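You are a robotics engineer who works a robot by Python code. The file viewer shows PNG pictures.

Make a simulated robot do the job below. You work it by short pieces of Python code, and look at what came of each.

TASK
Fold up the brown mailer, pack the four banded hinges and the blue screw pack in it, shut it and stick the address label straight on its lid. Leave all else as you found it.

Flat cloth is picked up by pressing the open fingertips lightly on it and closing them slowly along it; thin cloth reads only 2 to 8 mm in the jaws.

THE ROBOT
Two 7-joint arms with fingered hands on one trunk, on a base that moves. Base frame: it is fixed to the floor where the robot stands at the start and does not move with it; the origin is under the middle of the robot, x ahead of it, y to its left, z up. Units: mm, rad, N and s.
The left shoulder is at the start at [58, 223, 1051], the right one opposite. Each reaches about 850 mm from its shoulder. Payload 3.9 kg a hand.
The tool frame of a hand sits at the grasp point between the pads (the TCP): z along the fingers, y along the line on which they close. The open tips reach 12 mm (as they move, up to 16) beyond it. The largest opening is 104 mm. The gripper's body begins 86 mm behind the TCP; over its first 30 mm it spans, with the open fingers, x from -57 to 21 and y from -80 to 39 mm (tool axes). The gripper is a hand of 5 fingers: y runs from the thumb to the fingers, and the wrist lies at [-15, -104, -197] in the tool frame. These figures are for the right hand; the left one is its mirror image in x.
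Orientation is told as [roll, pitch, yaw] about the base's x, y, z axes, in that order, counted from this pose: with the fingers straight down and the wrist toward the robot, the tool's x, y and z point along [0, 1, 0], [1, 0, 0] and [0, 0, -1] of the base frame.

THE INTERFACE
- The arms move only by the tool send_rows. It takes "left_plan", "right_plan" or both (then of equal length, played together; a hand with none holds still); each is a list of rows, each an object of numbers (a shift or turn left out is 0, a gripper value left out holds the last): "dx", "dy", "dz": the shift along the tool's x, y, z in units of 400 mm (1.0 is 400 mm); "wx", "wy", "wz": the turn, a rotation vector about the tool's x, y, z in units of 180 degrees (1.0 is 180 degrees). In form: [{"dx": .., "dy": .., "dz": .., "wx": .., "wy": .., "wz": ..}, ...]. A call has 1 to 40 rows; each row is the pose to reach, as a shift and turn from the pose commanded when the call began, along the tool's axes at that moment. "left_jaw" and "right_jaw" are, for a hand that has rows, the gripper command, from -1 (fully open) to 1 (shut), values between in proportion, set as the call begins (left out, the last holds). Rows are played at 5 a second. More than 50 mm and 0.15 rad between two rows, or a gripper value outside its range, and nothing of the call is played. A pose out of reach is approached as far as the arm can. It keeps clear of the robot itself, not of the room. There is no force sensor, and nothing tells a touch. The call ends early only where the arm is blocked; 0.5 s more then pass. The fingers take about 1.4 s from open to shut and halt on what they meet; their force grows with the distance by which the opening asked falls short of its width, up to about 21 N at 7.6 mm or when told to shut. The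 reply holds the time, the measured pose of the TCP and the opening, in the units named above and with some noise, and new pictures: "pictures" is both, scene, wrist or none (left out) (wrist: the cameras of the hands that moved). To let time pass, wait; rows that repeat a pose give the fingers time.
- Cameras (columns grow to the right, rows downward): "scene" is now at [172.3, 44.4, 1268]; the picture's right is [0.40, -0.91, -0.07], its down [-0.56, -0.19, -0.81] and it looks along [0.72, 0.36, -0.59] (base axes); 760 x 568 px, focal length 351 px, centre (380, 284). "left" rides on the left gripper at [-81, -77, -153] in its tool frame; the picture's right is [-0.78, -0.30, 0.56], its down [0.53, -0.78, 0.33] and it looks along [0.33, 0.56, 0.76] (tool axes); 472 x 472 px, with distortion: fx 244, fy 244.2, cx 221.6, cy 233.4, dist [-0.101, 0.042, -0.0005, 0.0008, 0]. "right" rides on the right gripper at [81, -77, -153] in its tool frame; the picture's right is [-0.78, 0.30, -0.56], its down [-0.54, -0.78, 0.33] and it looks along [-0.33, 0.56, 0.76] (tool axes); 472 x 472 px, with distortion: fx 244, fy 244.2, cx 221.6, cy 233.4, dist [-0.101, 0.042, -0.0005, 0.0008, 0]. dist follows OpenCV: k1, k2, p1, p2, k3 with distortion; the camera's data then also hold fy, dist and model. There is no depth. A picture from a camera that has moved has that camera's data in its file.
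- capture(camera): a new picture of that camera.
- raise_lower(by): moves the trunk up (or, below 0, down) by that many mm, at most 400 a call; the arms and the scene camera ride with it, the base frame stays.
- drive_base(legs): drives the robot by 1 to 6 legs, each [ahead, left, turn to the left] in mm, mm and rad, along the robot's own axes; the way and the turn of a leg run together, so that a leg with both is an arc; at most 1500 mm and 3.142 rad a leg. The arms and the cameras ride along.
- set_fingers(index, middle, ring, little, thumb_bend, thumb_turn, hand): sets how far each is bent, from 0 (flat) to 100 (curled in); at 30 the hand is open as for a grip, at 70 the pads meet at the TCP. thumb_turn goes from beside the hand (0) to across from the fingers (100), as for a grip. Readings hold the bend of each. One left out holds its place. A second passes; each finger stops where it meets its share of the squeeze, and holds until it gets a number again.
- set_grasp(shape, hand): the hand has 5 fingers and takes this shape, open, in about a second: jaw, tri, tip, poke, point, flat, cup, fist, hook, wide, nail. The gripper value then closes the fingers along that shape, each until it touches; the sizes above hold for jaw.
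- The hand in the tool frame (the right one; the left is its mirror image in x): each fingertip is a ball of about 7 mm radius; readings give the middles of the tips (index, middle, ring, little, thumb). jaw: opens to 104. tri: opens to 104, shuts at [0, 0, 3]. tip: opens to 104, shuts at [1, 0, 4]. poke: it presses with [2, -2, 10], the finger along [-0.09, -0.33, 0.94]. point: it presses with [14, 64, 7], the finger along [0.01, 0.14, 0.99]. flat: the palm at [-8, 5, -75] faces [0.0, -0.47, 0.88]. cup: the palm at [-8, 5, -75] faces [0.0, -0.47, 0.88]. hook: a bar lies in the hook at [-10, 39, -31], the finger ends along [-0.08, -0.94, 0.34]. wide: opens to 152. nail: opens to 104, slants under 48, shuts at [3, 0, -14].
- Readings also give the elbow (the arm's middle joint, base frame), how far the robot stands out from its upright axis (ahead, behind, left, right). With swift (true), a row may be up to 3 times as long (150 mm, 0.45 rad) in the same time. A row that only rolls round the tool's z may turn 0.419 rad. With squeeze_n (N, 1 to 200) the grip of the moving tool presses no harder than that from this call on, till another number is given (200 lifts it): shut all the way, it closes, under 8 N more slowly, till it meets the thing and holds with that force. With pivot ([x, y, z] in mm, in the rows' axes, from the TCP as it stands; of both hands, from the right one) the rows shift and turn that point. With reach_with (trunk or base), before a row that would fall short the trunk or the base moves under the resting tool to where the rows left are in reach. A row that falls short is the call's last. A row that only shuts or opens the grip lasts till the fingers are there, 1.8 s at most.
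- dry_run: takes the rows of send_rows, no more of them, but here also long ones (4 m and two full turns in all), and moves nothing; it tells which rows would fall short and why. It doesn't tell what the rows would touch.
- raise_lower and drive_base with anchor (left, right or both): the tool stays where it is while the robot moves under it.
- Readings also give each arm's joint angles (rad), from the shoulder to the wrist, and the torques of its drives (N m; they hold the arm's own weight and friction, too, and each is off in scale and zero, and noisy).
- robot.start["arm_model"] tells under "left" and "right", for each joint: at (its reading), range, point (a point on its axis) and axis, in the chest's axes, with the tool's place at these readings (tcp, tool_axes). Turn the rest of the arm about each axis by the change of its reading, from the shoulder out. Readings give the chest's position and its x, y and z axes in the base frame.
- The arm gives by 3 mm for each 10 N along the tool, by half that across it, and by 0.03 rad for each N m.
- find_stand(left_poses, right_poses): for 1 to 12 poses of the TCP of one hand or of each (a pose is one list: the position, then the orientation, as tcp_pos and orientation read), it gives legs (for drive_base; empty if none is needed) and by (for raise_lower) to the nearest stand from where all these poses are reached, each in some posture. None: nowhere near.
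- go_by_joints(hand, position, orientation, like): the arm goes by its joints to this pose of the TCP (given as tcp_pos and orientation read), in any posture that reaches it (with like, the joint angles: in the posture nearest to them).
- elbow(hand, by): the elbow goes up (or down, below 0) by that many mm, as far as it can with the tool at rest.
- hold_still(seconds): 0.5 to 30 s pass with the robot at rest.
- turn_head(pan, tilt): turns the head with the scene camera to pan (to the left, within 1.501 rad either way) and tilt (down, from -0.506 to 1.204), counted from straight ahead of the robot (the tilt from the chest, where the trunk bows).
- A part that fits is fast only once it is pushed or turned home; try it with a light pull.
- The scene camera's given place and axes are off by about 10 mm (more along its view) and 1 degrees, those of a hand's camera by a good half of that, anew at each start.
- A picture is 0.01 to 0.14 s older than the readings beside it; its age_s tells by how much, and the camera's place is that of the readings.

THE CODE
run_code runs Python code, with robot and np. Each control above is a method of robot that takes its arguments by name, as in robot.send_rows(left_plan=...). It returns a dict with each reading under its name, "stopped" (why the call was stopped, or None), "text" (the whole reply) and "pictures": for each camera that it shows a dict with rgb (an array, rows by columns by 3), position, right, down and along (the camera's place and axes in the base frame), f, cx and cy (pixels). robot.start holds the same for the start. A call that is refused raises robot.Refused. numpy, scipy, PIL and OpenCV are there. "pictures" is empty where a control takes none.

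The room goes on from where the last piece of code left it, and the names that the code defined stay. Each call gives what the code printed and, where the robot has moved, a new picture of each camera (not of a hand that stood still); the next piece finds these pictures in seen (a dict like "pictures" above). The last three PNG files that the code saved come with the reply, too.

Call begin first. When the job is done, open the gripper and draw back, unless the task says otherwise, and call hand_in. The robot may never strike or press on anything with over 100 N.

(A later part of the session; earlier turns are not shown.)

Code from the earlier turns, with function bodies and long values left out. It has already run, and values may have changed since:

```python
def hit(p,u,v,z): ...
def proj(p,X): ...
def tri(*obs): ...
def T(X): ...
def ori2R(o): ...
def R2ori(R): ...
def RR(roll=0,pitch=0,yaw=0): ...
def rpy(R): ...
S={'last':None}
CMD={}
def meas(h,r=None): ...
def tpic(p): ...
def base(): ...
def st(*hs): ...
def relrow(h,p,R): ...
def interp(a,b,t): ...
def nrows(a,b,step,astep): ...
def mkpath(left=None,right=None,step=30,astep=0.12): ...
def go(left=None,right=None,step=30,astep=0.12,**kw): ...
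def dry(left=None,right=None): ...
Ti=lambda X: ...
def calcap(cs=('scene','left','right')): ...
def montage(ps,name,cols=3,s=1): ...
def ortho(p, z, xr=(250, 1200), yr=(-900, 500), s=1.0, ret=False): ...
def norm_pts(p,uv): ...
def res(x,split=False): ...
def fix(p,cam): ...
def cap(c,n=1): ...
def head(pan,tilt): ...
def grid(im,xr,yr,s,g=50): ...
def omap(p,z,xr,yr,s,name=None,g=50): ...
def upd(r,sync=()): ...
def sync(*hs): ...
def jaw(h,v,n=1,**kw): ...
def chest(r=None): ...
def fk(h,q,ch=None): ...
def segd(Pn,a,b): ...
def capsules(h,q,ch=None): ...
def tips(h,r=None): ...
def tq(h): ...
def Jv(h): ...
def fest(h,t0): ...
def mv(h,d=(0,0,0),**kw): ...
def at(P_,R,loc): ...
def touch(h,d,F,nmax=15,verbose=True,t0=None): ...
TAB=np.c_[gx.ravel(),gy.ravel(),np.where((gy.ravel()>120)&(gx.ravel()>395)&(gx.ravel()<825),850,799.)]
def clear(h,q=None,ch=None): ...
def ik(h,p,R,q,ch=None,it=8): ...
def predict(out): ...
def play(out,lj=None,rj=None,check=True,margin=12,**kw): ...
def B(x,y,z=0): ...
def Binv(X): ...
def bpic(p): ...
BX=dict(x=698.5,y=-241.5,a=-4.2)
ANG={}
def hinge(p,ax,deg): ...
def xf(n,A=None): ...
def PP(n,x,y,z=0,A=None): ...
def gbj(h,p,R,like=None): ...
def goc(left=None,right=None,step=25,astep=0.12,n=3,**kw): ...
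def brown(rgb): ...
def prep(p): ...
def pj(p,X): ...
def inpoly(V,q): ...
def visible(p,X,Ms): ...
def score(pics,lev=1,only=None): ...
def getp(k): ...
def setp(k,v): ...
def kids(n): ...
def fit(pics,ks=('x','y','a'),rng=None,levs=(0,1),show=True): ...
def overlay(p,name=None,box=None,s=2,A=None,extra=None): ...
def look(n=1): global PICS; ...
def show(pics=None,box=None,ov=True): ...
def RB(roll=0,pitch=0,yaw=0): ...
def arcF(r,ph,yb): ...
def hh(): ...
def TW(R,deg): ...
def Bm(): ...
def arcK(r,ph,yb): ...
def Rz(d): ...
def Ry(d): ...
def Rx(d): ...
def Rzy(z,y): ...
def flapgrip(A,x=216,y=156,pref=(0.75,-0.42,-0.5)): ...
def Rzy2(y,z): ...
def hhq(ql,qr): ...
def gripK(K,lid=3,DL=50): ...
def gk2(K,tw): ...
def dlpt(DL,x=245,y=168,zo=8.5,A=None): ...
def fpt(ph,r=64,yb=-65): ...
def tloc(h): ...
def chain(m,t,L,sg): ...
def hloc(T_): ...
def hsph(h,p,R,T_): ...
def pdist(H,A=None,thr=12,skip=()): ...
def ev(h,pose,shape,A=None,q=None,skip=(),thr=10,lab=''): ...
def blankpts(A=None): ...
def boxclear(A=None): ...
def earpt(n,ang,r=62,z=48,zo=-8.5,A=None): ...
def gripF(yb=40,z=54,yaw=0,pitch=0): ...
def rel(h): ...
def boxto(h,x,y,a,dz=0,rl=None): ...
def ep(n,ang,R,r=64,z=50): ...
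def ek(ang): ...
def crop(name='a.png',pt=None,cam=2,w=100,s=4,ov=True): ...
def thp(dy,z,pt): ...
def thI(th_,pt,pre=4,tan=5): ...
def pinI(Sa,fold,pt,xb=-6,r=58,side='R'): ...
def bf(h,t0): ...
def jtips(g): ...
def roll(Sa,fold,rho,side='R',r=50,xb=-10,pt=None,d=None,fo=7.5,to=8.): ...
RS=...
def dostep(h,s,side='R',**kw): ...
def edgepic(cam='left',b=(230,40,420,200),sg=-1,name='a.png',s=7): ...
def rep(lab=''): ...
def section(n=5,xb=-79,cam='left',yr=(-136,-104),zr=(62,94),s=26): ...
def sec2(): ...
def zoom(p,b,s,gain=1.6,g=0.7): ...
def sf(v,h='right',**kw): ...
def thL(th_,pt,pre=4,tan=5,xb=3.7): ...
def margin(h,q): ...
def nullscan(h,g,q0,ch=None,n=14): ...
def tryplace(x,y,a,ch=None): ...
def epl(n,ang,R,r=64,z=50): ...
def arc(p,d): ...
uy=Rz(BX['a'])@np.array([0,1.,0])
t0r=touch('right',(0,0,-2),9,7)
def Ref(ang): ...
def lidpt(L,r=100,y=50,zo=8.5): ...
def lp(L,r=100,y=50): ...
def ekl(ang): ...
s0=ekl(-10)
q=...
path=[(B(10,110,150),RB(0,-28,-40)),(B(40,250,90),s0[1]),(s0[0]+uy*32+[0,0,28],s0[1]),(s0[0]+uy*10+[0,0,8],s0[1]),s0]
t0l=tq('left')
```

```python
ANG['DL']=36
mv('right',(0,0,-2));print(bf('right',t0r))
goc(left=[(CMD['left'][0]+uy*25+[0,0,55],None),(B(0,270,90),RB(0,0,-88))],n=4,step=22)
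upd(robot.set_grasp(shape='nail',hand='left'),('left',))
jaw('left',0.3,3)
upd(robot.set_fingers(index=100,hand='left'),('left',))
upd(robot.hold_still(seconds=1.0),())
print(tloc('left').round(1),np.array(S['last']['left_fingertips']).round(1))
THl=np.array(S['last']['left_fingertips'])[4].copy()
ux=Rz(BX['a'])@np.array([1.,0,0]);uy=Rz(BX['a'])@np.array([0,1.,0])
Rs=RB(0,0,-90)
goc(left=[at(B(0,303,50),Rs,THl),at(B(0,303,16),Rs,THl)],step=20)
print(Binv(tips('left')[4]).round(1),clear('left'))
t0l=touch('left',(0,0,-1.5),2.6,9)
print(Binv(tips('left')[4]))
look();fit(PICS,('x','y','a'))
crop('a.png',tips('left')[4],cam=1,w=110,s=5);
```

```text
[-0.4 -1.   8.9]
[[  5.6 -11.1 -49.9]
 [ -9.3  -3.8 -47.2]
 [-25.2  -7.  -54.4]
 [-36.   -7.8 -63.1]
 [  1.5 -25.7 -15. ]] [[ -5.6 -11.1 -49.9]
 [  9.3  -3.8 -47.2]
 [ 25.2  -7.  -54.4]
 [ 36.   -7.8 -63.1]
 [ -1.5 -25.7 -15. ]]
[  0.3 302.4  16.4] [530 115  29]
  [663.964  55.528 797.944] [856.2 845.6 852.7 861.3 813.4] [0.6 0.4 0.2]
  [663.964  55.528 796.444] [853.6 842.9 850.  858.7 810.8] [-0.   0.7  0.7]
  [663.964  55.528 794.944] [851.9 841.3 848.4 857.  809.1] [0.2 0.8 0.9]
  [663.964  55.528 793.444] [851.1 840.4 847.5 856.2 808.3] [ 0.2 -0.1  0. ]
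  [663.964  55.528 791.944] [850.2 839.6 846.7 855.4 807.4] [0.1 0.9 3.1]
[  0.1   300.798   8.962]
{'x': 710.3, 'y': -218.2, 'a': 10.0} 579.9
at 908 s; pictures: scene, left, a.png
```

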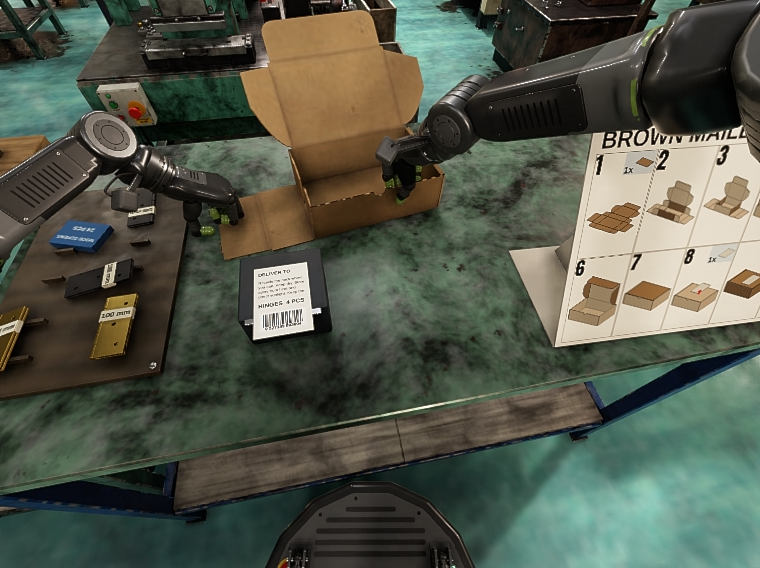

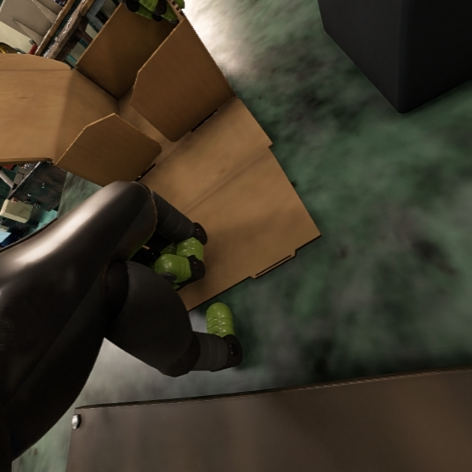

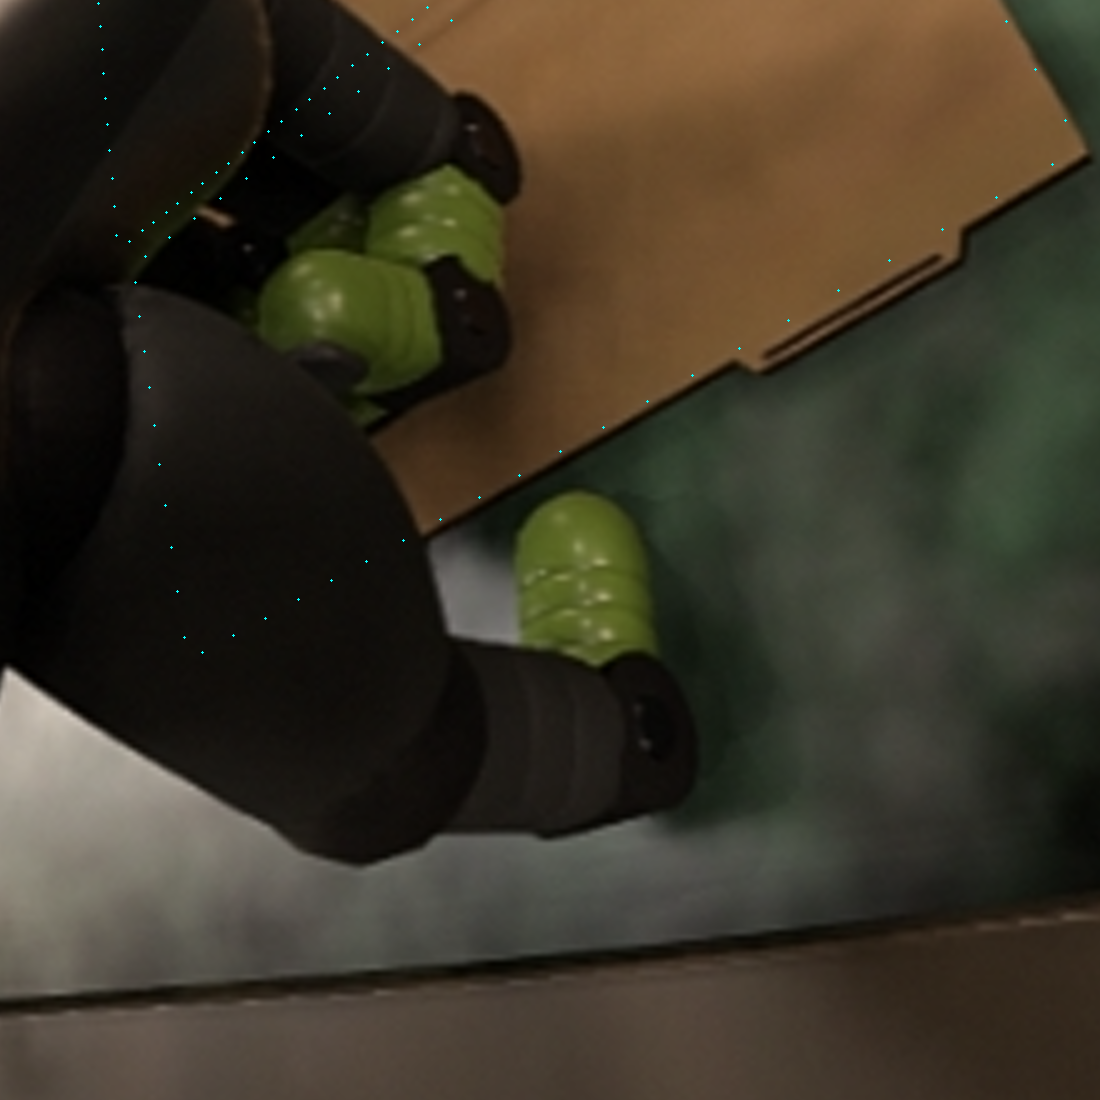

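```python
for d in (6,4,3,3,3,2):
    mv('left',-uy*d,check=False);f=bf('left',t0l);print(Binv(tips('left')[4]).round(1),f,bf('right',t0r))
    if f[1]>7: break
look();fit(PICS,('x','y','a'));crop('a.png',tips('left')[4],cam=1,w=110,s=5);
```

```text
[ -0.1 294.2   8.6] [0.  1.6 3.1] [ 0.2 -0.8  7.7]
[  0.1 292.    8.7] [0.3 1.5 3.4] [ 0.4 -1.   7.6]
[  0.9 291.4   8.3] [0.4 4.  4.3] [-0.5 -2.2  8.5]
[  0.9 290.7  10.5] [-0.6  8.3  6.9] [-0.3 -2.8  7.5]
{'x': 710.3, 'y': -218.1, 'a': 10.0} 570.9
at 911 s; pictures: scene, left, a.png
```

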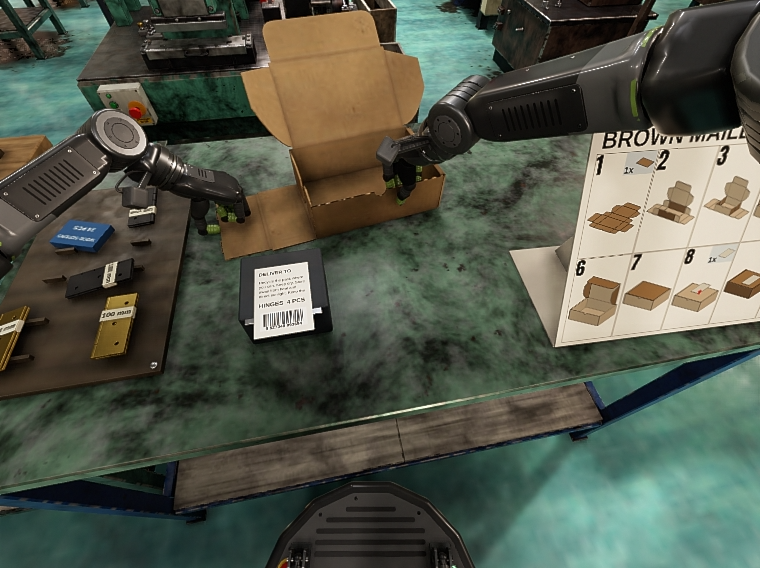

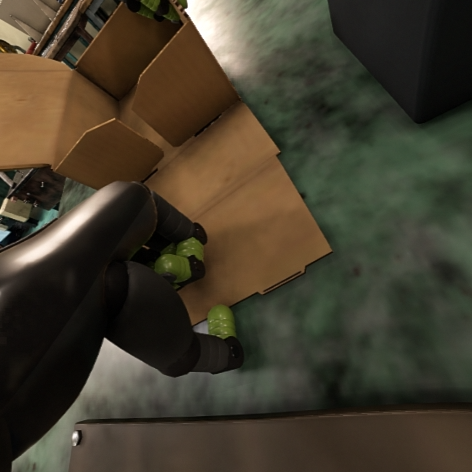

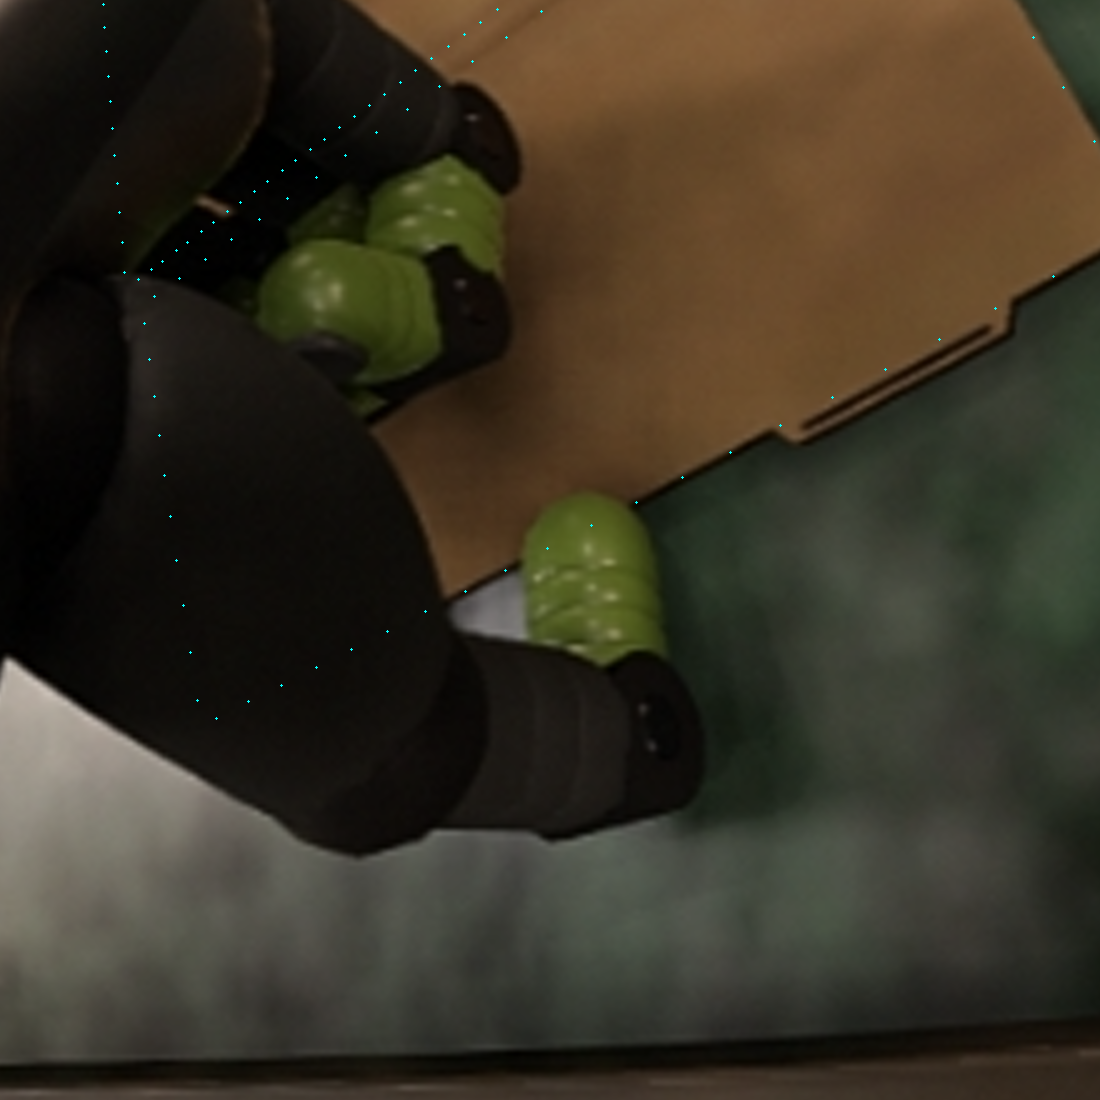

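```python
c0=Binv(CMD['left'][0]+CMD['left'][1]@THl);print(c0)
def thp(dy,z,pt): return at(B(c0[0],c0[1]-dy,z),RB(0,pt,-90),THl)
for w in [(0,12,-4),(0,18,-9),(1,26,-14),(4,36,-18)]:
    go(left=thp(*w),step=8,astep=0.06,check=False);print(Binv(tips('left')[4]).round(1),bf('left',t0l),bf('right',t0r),clear('left'))
look();ANG.update(SL=2,TL=5,IL=5);fit(PICS,('x','y','a','SL','IL'),{'SL':(0,15),'IL':(-5,25)});show();crop('c.png',tips('left')[4],cam=1,w=120);
```

```text
[  0.303 287.217   8.5  ]
[  1.9 290.8   9.5] [0.9 6.8 1.2] [-1.1 -2.8  7.5] [522 106  32]
[  1.5 289.9  16.8] [ 1.9  5.6 -0.1] [-0.5 -2.4  7. ] [526 116  32]
[  0.2 290.   24.3] [2.4 7.3 0.2] [-1.9 -3.4  7.7] [528 124  34]
[  1.9 286.   34.1] [2.6 8.2 0.3] [-0.9 -4.4  7.6] [529 130  40]
{'x': 711.0, 'y': -220.8, 'a': 9.6, 'SL': 1.2, 'IL': 12.0} 591.0
at 915 s; pictures: scene, left, a.png, b.png, c.png
```

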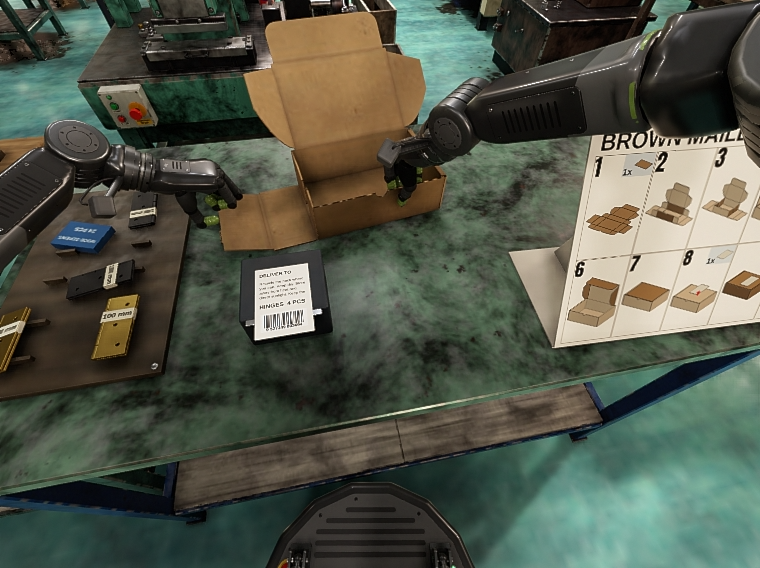

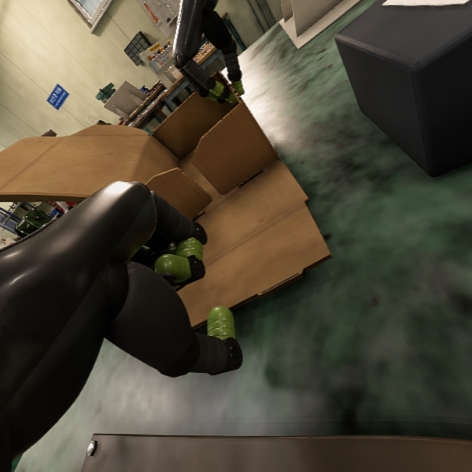

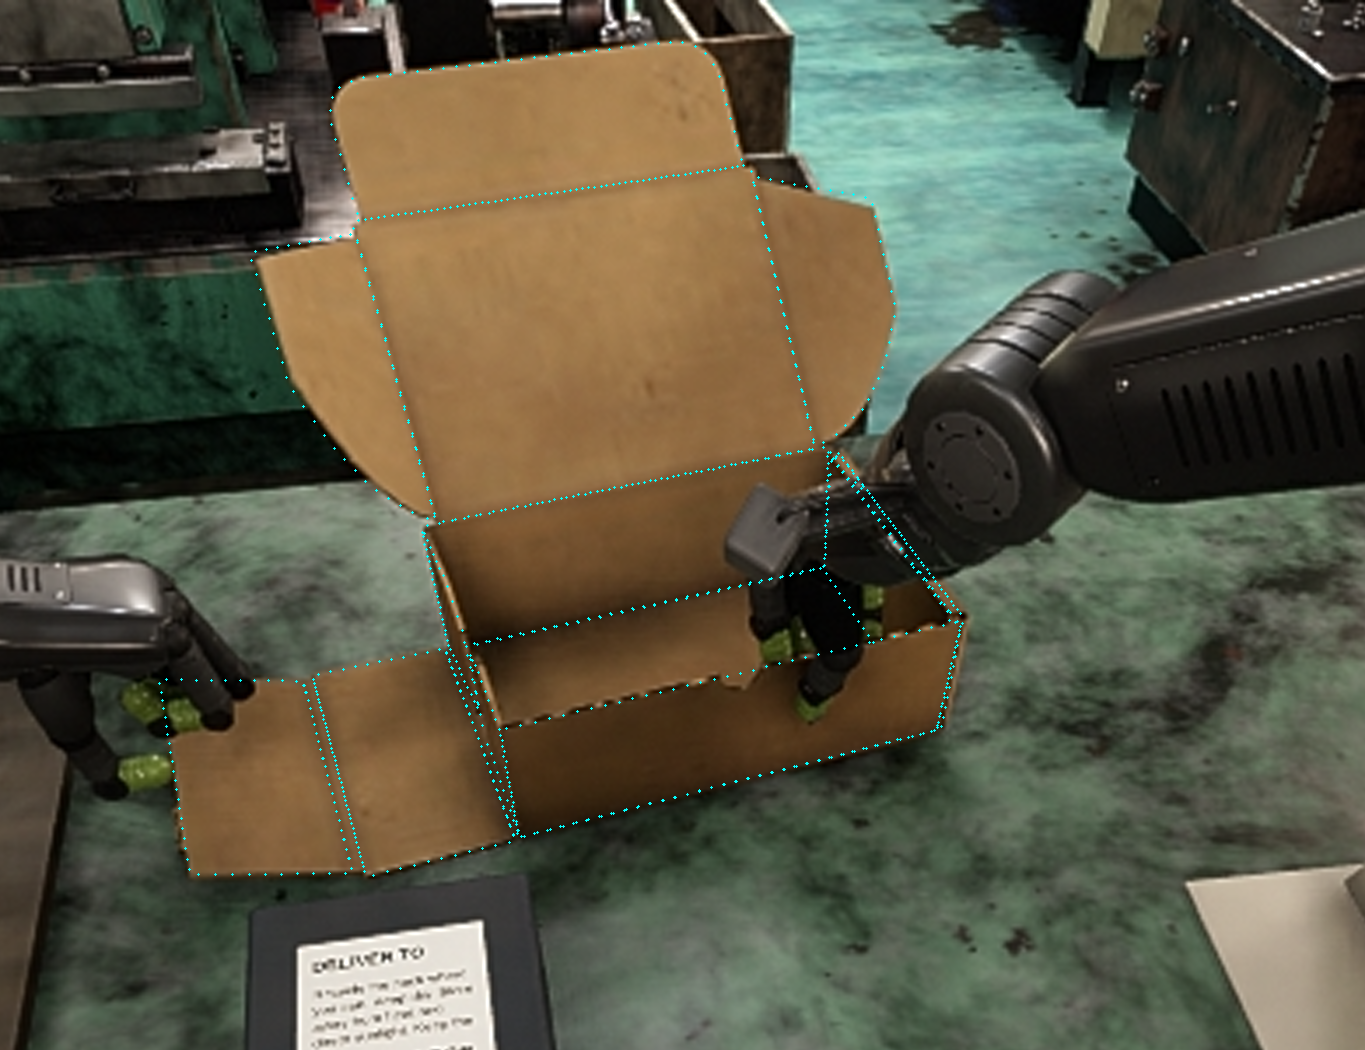

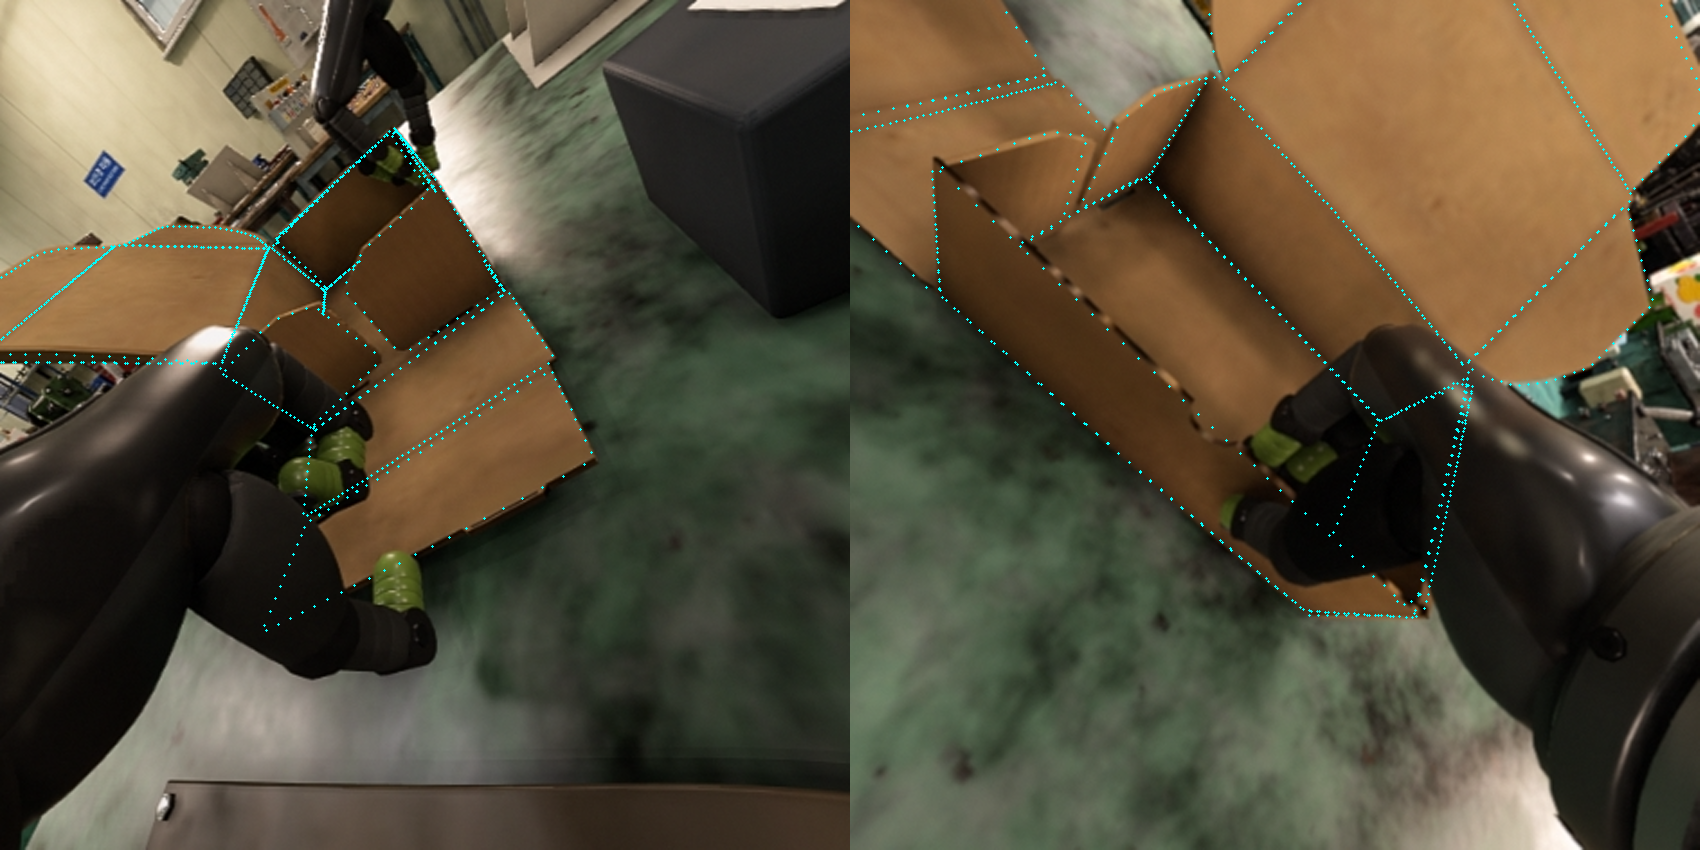

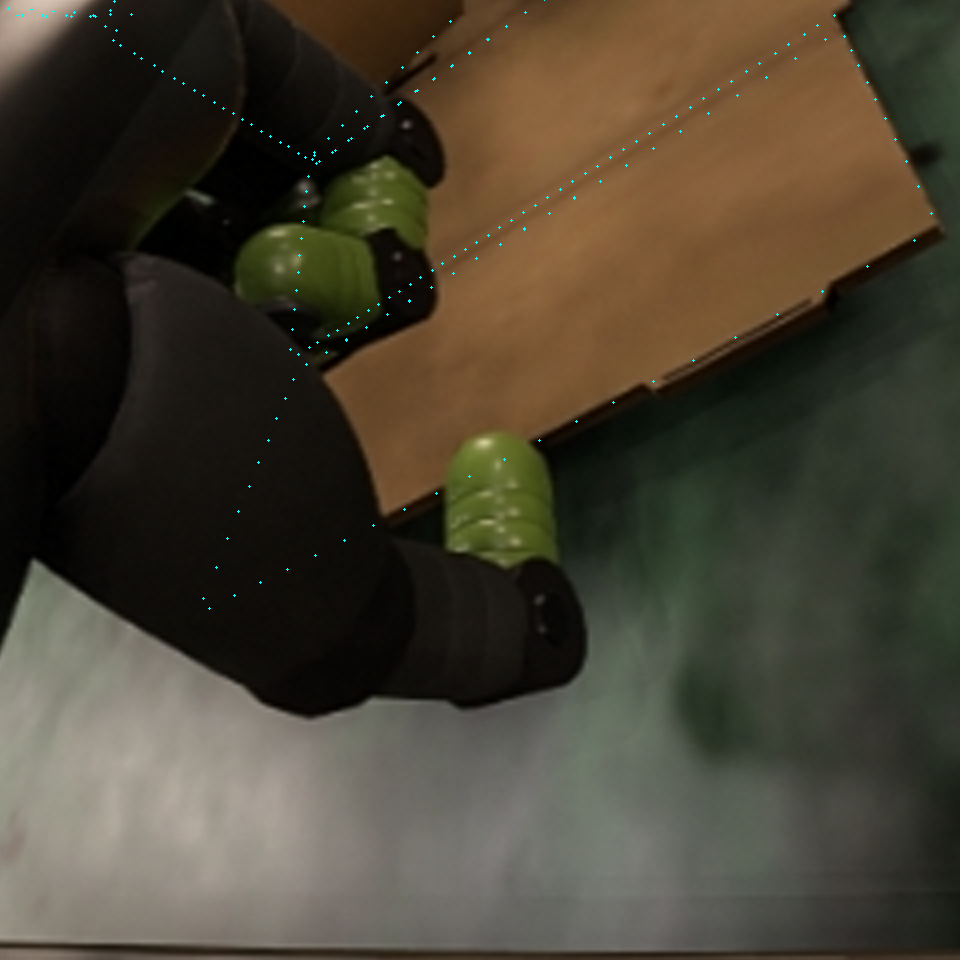

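```python
for th_,pt in [(28,-16),(40,-11),(52,-5),(64,1),(76,8),(86,13)]:
    go(left=thL(th_,pt,xb=1),step=8,astep=0.06);print(th_,Binv(tips('left')[4]).round(1),bf('left',t0l),bf('right',t0r),hh())
look();ANG.update(SL=0,TL=5,IL=80);fit(PICS,('x','y','a','SL','IL','TL'),{'IL':(-5,100),'SL':(0,15)});show();
```

```text
28 [  2.1 280.   46.1] [ 1.5 11.5  3.6] [-3.1 -6.8  8.6] 254
40 [  0.7 271.7  61.2] [ 2.  12.8  6.6] [-2.3 -6.5  7.7] 238
52 [  2.9 255.1  74.7] [0.8 9.7 8.8] [-1.6 -6.5  7.1] 219
64 [  1.9 237.2  84.6] [0.4 6.2 9.7] [-2.3 -5.9  7.3] 199
76 [  3.  217.5  88.2] [0.6 2.2 5.6] [-2.6 -4.2  7.2] 173
86 [  0.8 206.2  87.6] [0.1 0.6 4.2] [-1.8 -3.8  6.3] 156
{'x': 710.9, 'y': -223.8, 'a': 8.2, 'SL': 4.3, 'IL': 120.5, 'TL': -38.5} 591.5
at 920 s; pictures: scene, left, a.png, b.png
```

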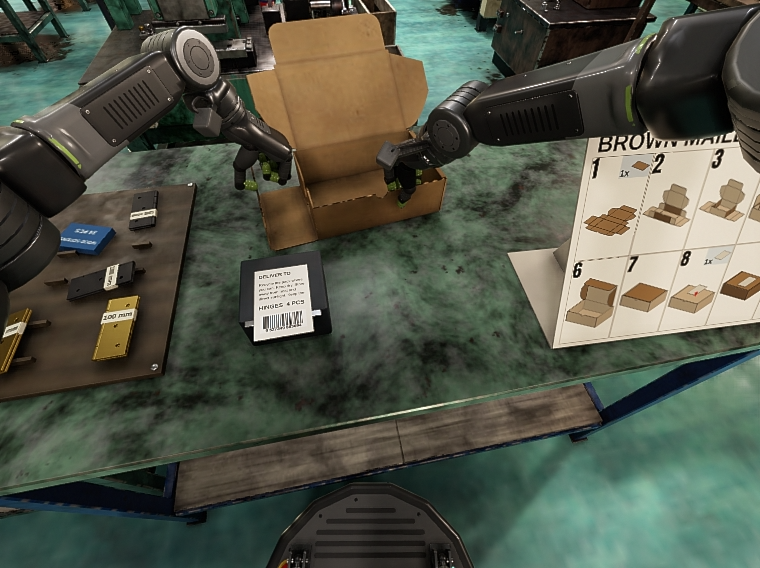

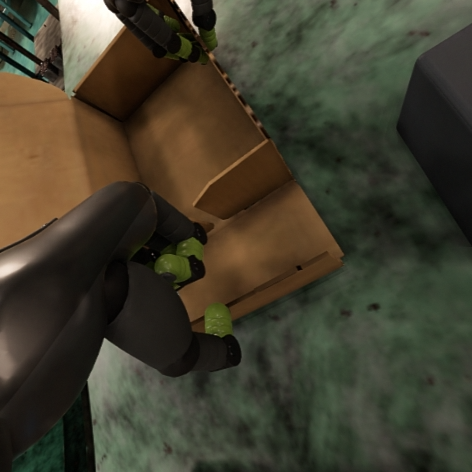

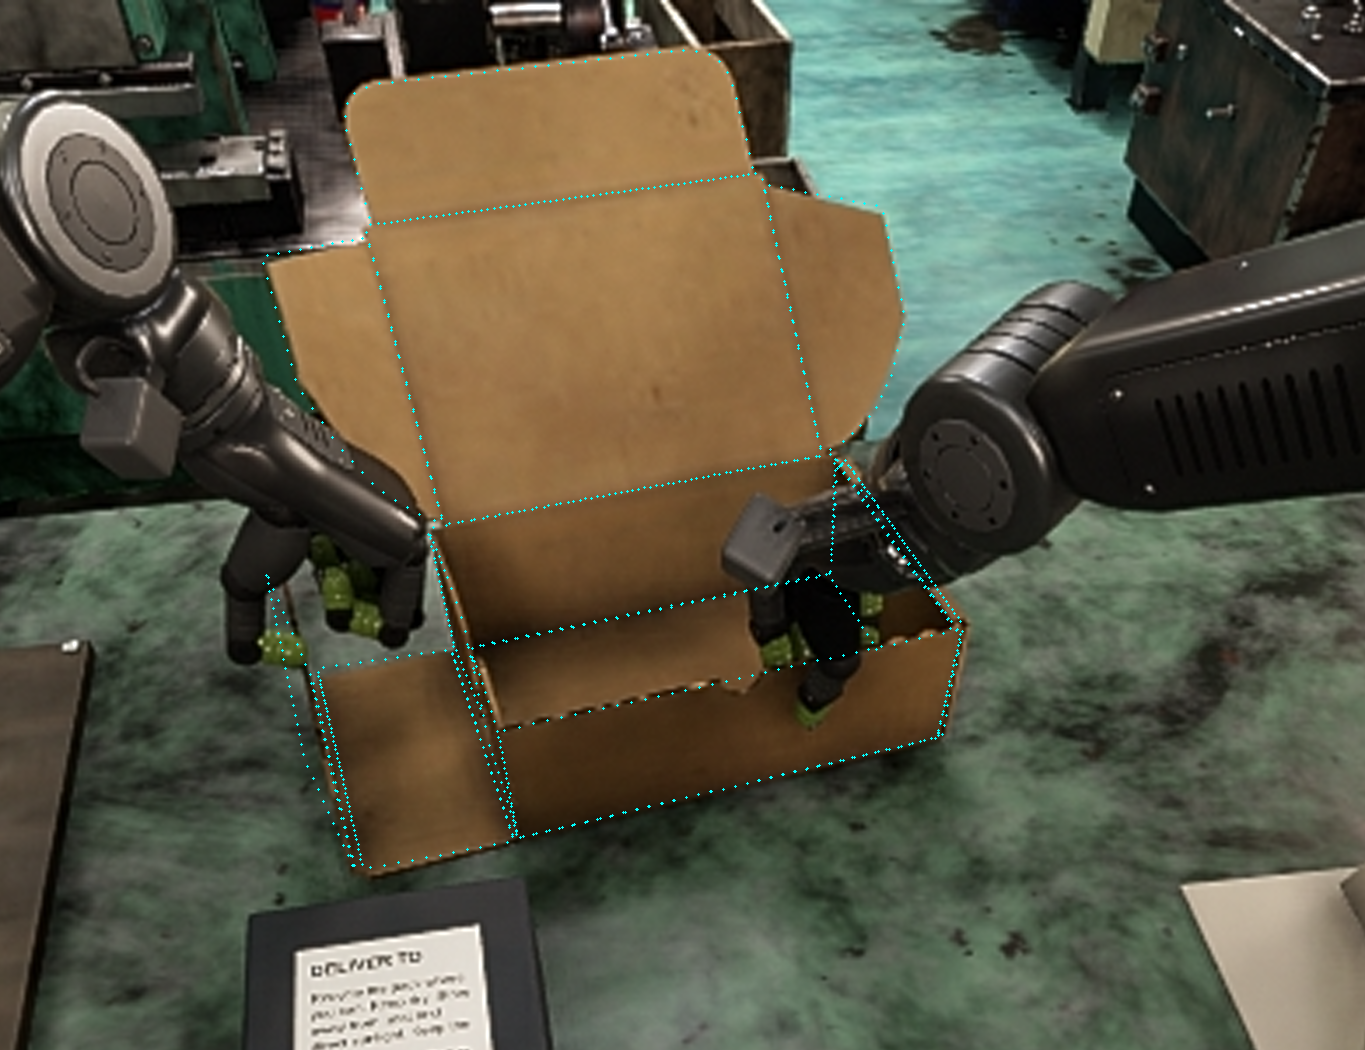

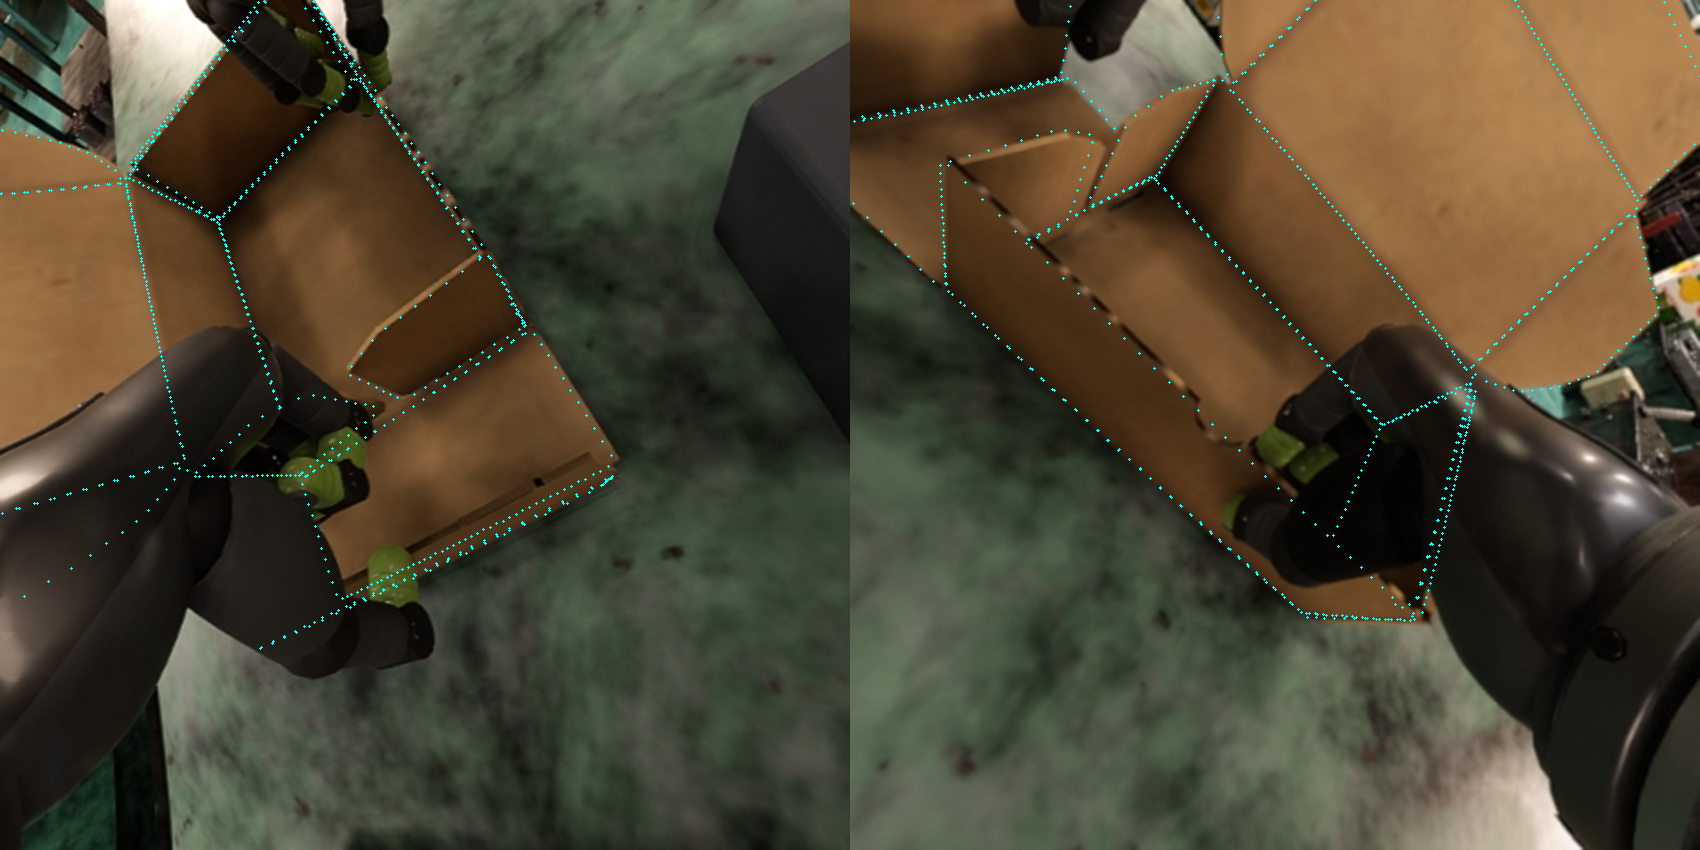

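```python
ANG.update(SL=0,TL=5,IL=84);fit(PICS,('x','y','a','IL'))
go(left=[thL(78,10,0,0,1),thL(65,5,-3,0,1),thL(55,0,-8,-3,1)],step=8,astep=0.06)
ux=Rz(BX['a'])@np.array([1.,0,0]);uy=Rz(BX['a'])@np.array([0,1.,0])
mv('left',uy*15+np.array([0,0,25]))
mv('left',(0,0,35))
upd(robot.set_grasp(shape='jaw',hand='left'),('left',))
ANG.update(TL=8)
look();fit(PICS,('x','y','a','IL','SL','eFL','eKL'),{'IL':(20,85)});show()
q=None;qr=S['last']['right_joint angles']
for s in [(0,48,-25),(25,48,-13),(55,45,3),(70,44,8),(89,42,12),(94,42,14)]:
    g,A=pinI(*s,side='L');q=ev('left',g,'shut',A,q,skip=(0,1,2,3,4,10,11,12,13,14),lab=str(s));print('   hh',hhq(q,qr))
for s in RS:
    g,gv,A,pt,d=roll(*s[:3],side='L',**s[3]);q=ev('left',g,jtips(gv),A,np.array([1.3,0.7,-1.1,1.3,1.7,-1.0,-0.7]),lab='%s pt%.0f d%.0f g%.2f'%(s[:2],pt,d,gv),skip=(10,11,12,14),thr=5)
```

```text
{'x': 711.2, 'y': -223.8, 'a': 8.2, 'IL': 82.3} 589.3
{'x': 711.5, 'y': -222.1, 'a': 8.3, 'IL': 42.0, 'SL': -0.0, 'eFL': 91.0, 'eKL': 91.5} 609.5
(0, 48, -25) left [669.  24. 847.] e0.000 [ 1.3  0.8 -1.1  1.   2.2 -1.2 -1.3] [526 134  48] {}
   hh 261
(25, 48, -13) left [674.  -7. 895.] e0.000 [ 1.5  0.7 -1.2  1.   2.1 -1.2 -1.1] [476 150 123] {}
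   hh 214
(55, 45, 3) left [682. -62. 929.] e0.000 [ 1.7  0.5 -1.4  0.9  1.9 -1.3 -0.9] [407 180 173] {}
   hh 157
(70, 44, 8) left [687. -96. 935.] e0.001 [ 1.8  0.3 -1.4  0.7  1.8 -1.4 -0.9] [376 188 178] {}
   hh 125
(89, 42, 12) left [ 693. -137.  931.] e0.001 [ 1.8  0.  -1.4  0.3  1.8 -1.4 -1. ] [341 170 173] {}
   hh 85
(94, 42, 14) left [ 695. -148.  927.] e0.027 [ 1.8 -0.  -1.5  0.3  1.8 -1.4 -1. ] [325 168 167] {}
   hh 72
(42, 50) pt-45 d72 g-0.10 left [670.  -6. 884.] e0.001 [ 1.1  0.7 -0.7  1.   2.3 -1.2 -1.4] [516 131  27] {'IL': (-1, 1)}
(55, 52) pt-45 d72 g-0.10 left [674. -33. 897.] e0.000 [ 1.1  0.7 -0.7  1.   2.3 -1.2 -1.4] [490 113  32] {'IL': (0, 1)}
(72, 55) pt-45 d72 g-0.10 left [679. -72. 902.] e0.000 [ 1.1  0.6 -0.7  1.   2.3 -1.1 -1.4] [457  90  34] {'IL': (2, 1)}
(89, 58) pt-48 d70 g-0.06 left [ 685. -112.  894.] e0.000 [ 1.1  0.5 -0.7  0.9  2.3 -1.1 -1.4] [430  63  21] {'IL': (4, 1)}
(89, 72) pt-38 d70 g-0.06 left [ 686. -116.  888.] e0.001 [ 1.2  0.5 -0.8  0.9  2.1 -1.1 -1.3] [418  74  45] {'IL': (4, 1)}
(89, 90) pt-27 d68 g-0.02 left [ 686. -120.  879.] e0.000 [ 1.3  0.5 -0.9  0.9  2.  -1.1 -1.1] [405  89  69] {'SL': (4, 4), 'IL': (4, 1)}
(89, 108) pt-18 d65 g0.04 left [ 687. -121.  869.] e0.000 [ 1.4  0.4 -1.   0.9  1.9 -1.1 -1. ] [396 100  87] {'SL': (3, 4), 'IL': (5, 1)}
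(89, 124) pt-11 d59 g0.15 left [ 686. -120.  859.] e0.000 [ 1.4  0.4 -1.1  0.9  1.8 -1.2 -1. ] [392 103  97] {'SL': (3, 4), 'IL': (5, 1)}
(89, 138) pt-7 d52 g0.28 left [ 686. -117.  850.] e0.000 [ 1.4  0.4 -1.1  0.8  1.8 -1.2 -1. ] [392 103  93] {'SL': (2, 4), 'IL': (5, 1)}
(89, 150) pt-4 d45 g0.42 left [ 686. -114.  843.] e0.000 [ 1.5  0.4 -1.1  0.8  1.7 -1.2 -0.9] [393 102  87] {'SL': (2, 4), 'IL': (5, 1)}
(89, 162) pt-1 d36 g0.59 left [ 685. -110.  838.] e0.000 [ 1.5  0.4 -1.2  0.8  1.7 -1.2 -0.9] [394 101  82] {'SL': (2, 4), 'IL': (5, 0)}
(89, 172) pt2 d28 g0.74 left [ 684. -106.  835.] e0.000 [ 1.5  0.3 -1.2  0.8  1.7 -1.2 -0.9] [394 103  79] {'SL': (1, 4), 'IL': (5, 0)}
(89, 180) pt9 d22 g0.87 left [ 684. -103.  834.] e0.001 [ 1.5  0.3 -1.2  0.7  1.6 -1.3 -0.9] [381 109  77] {'eFL': (4, 4), 'SL': (0, 4), 'TL': (0, 4), 'IL': (5, 13)}
at 928 s; pictures: scene, left, a.png, b.png
```

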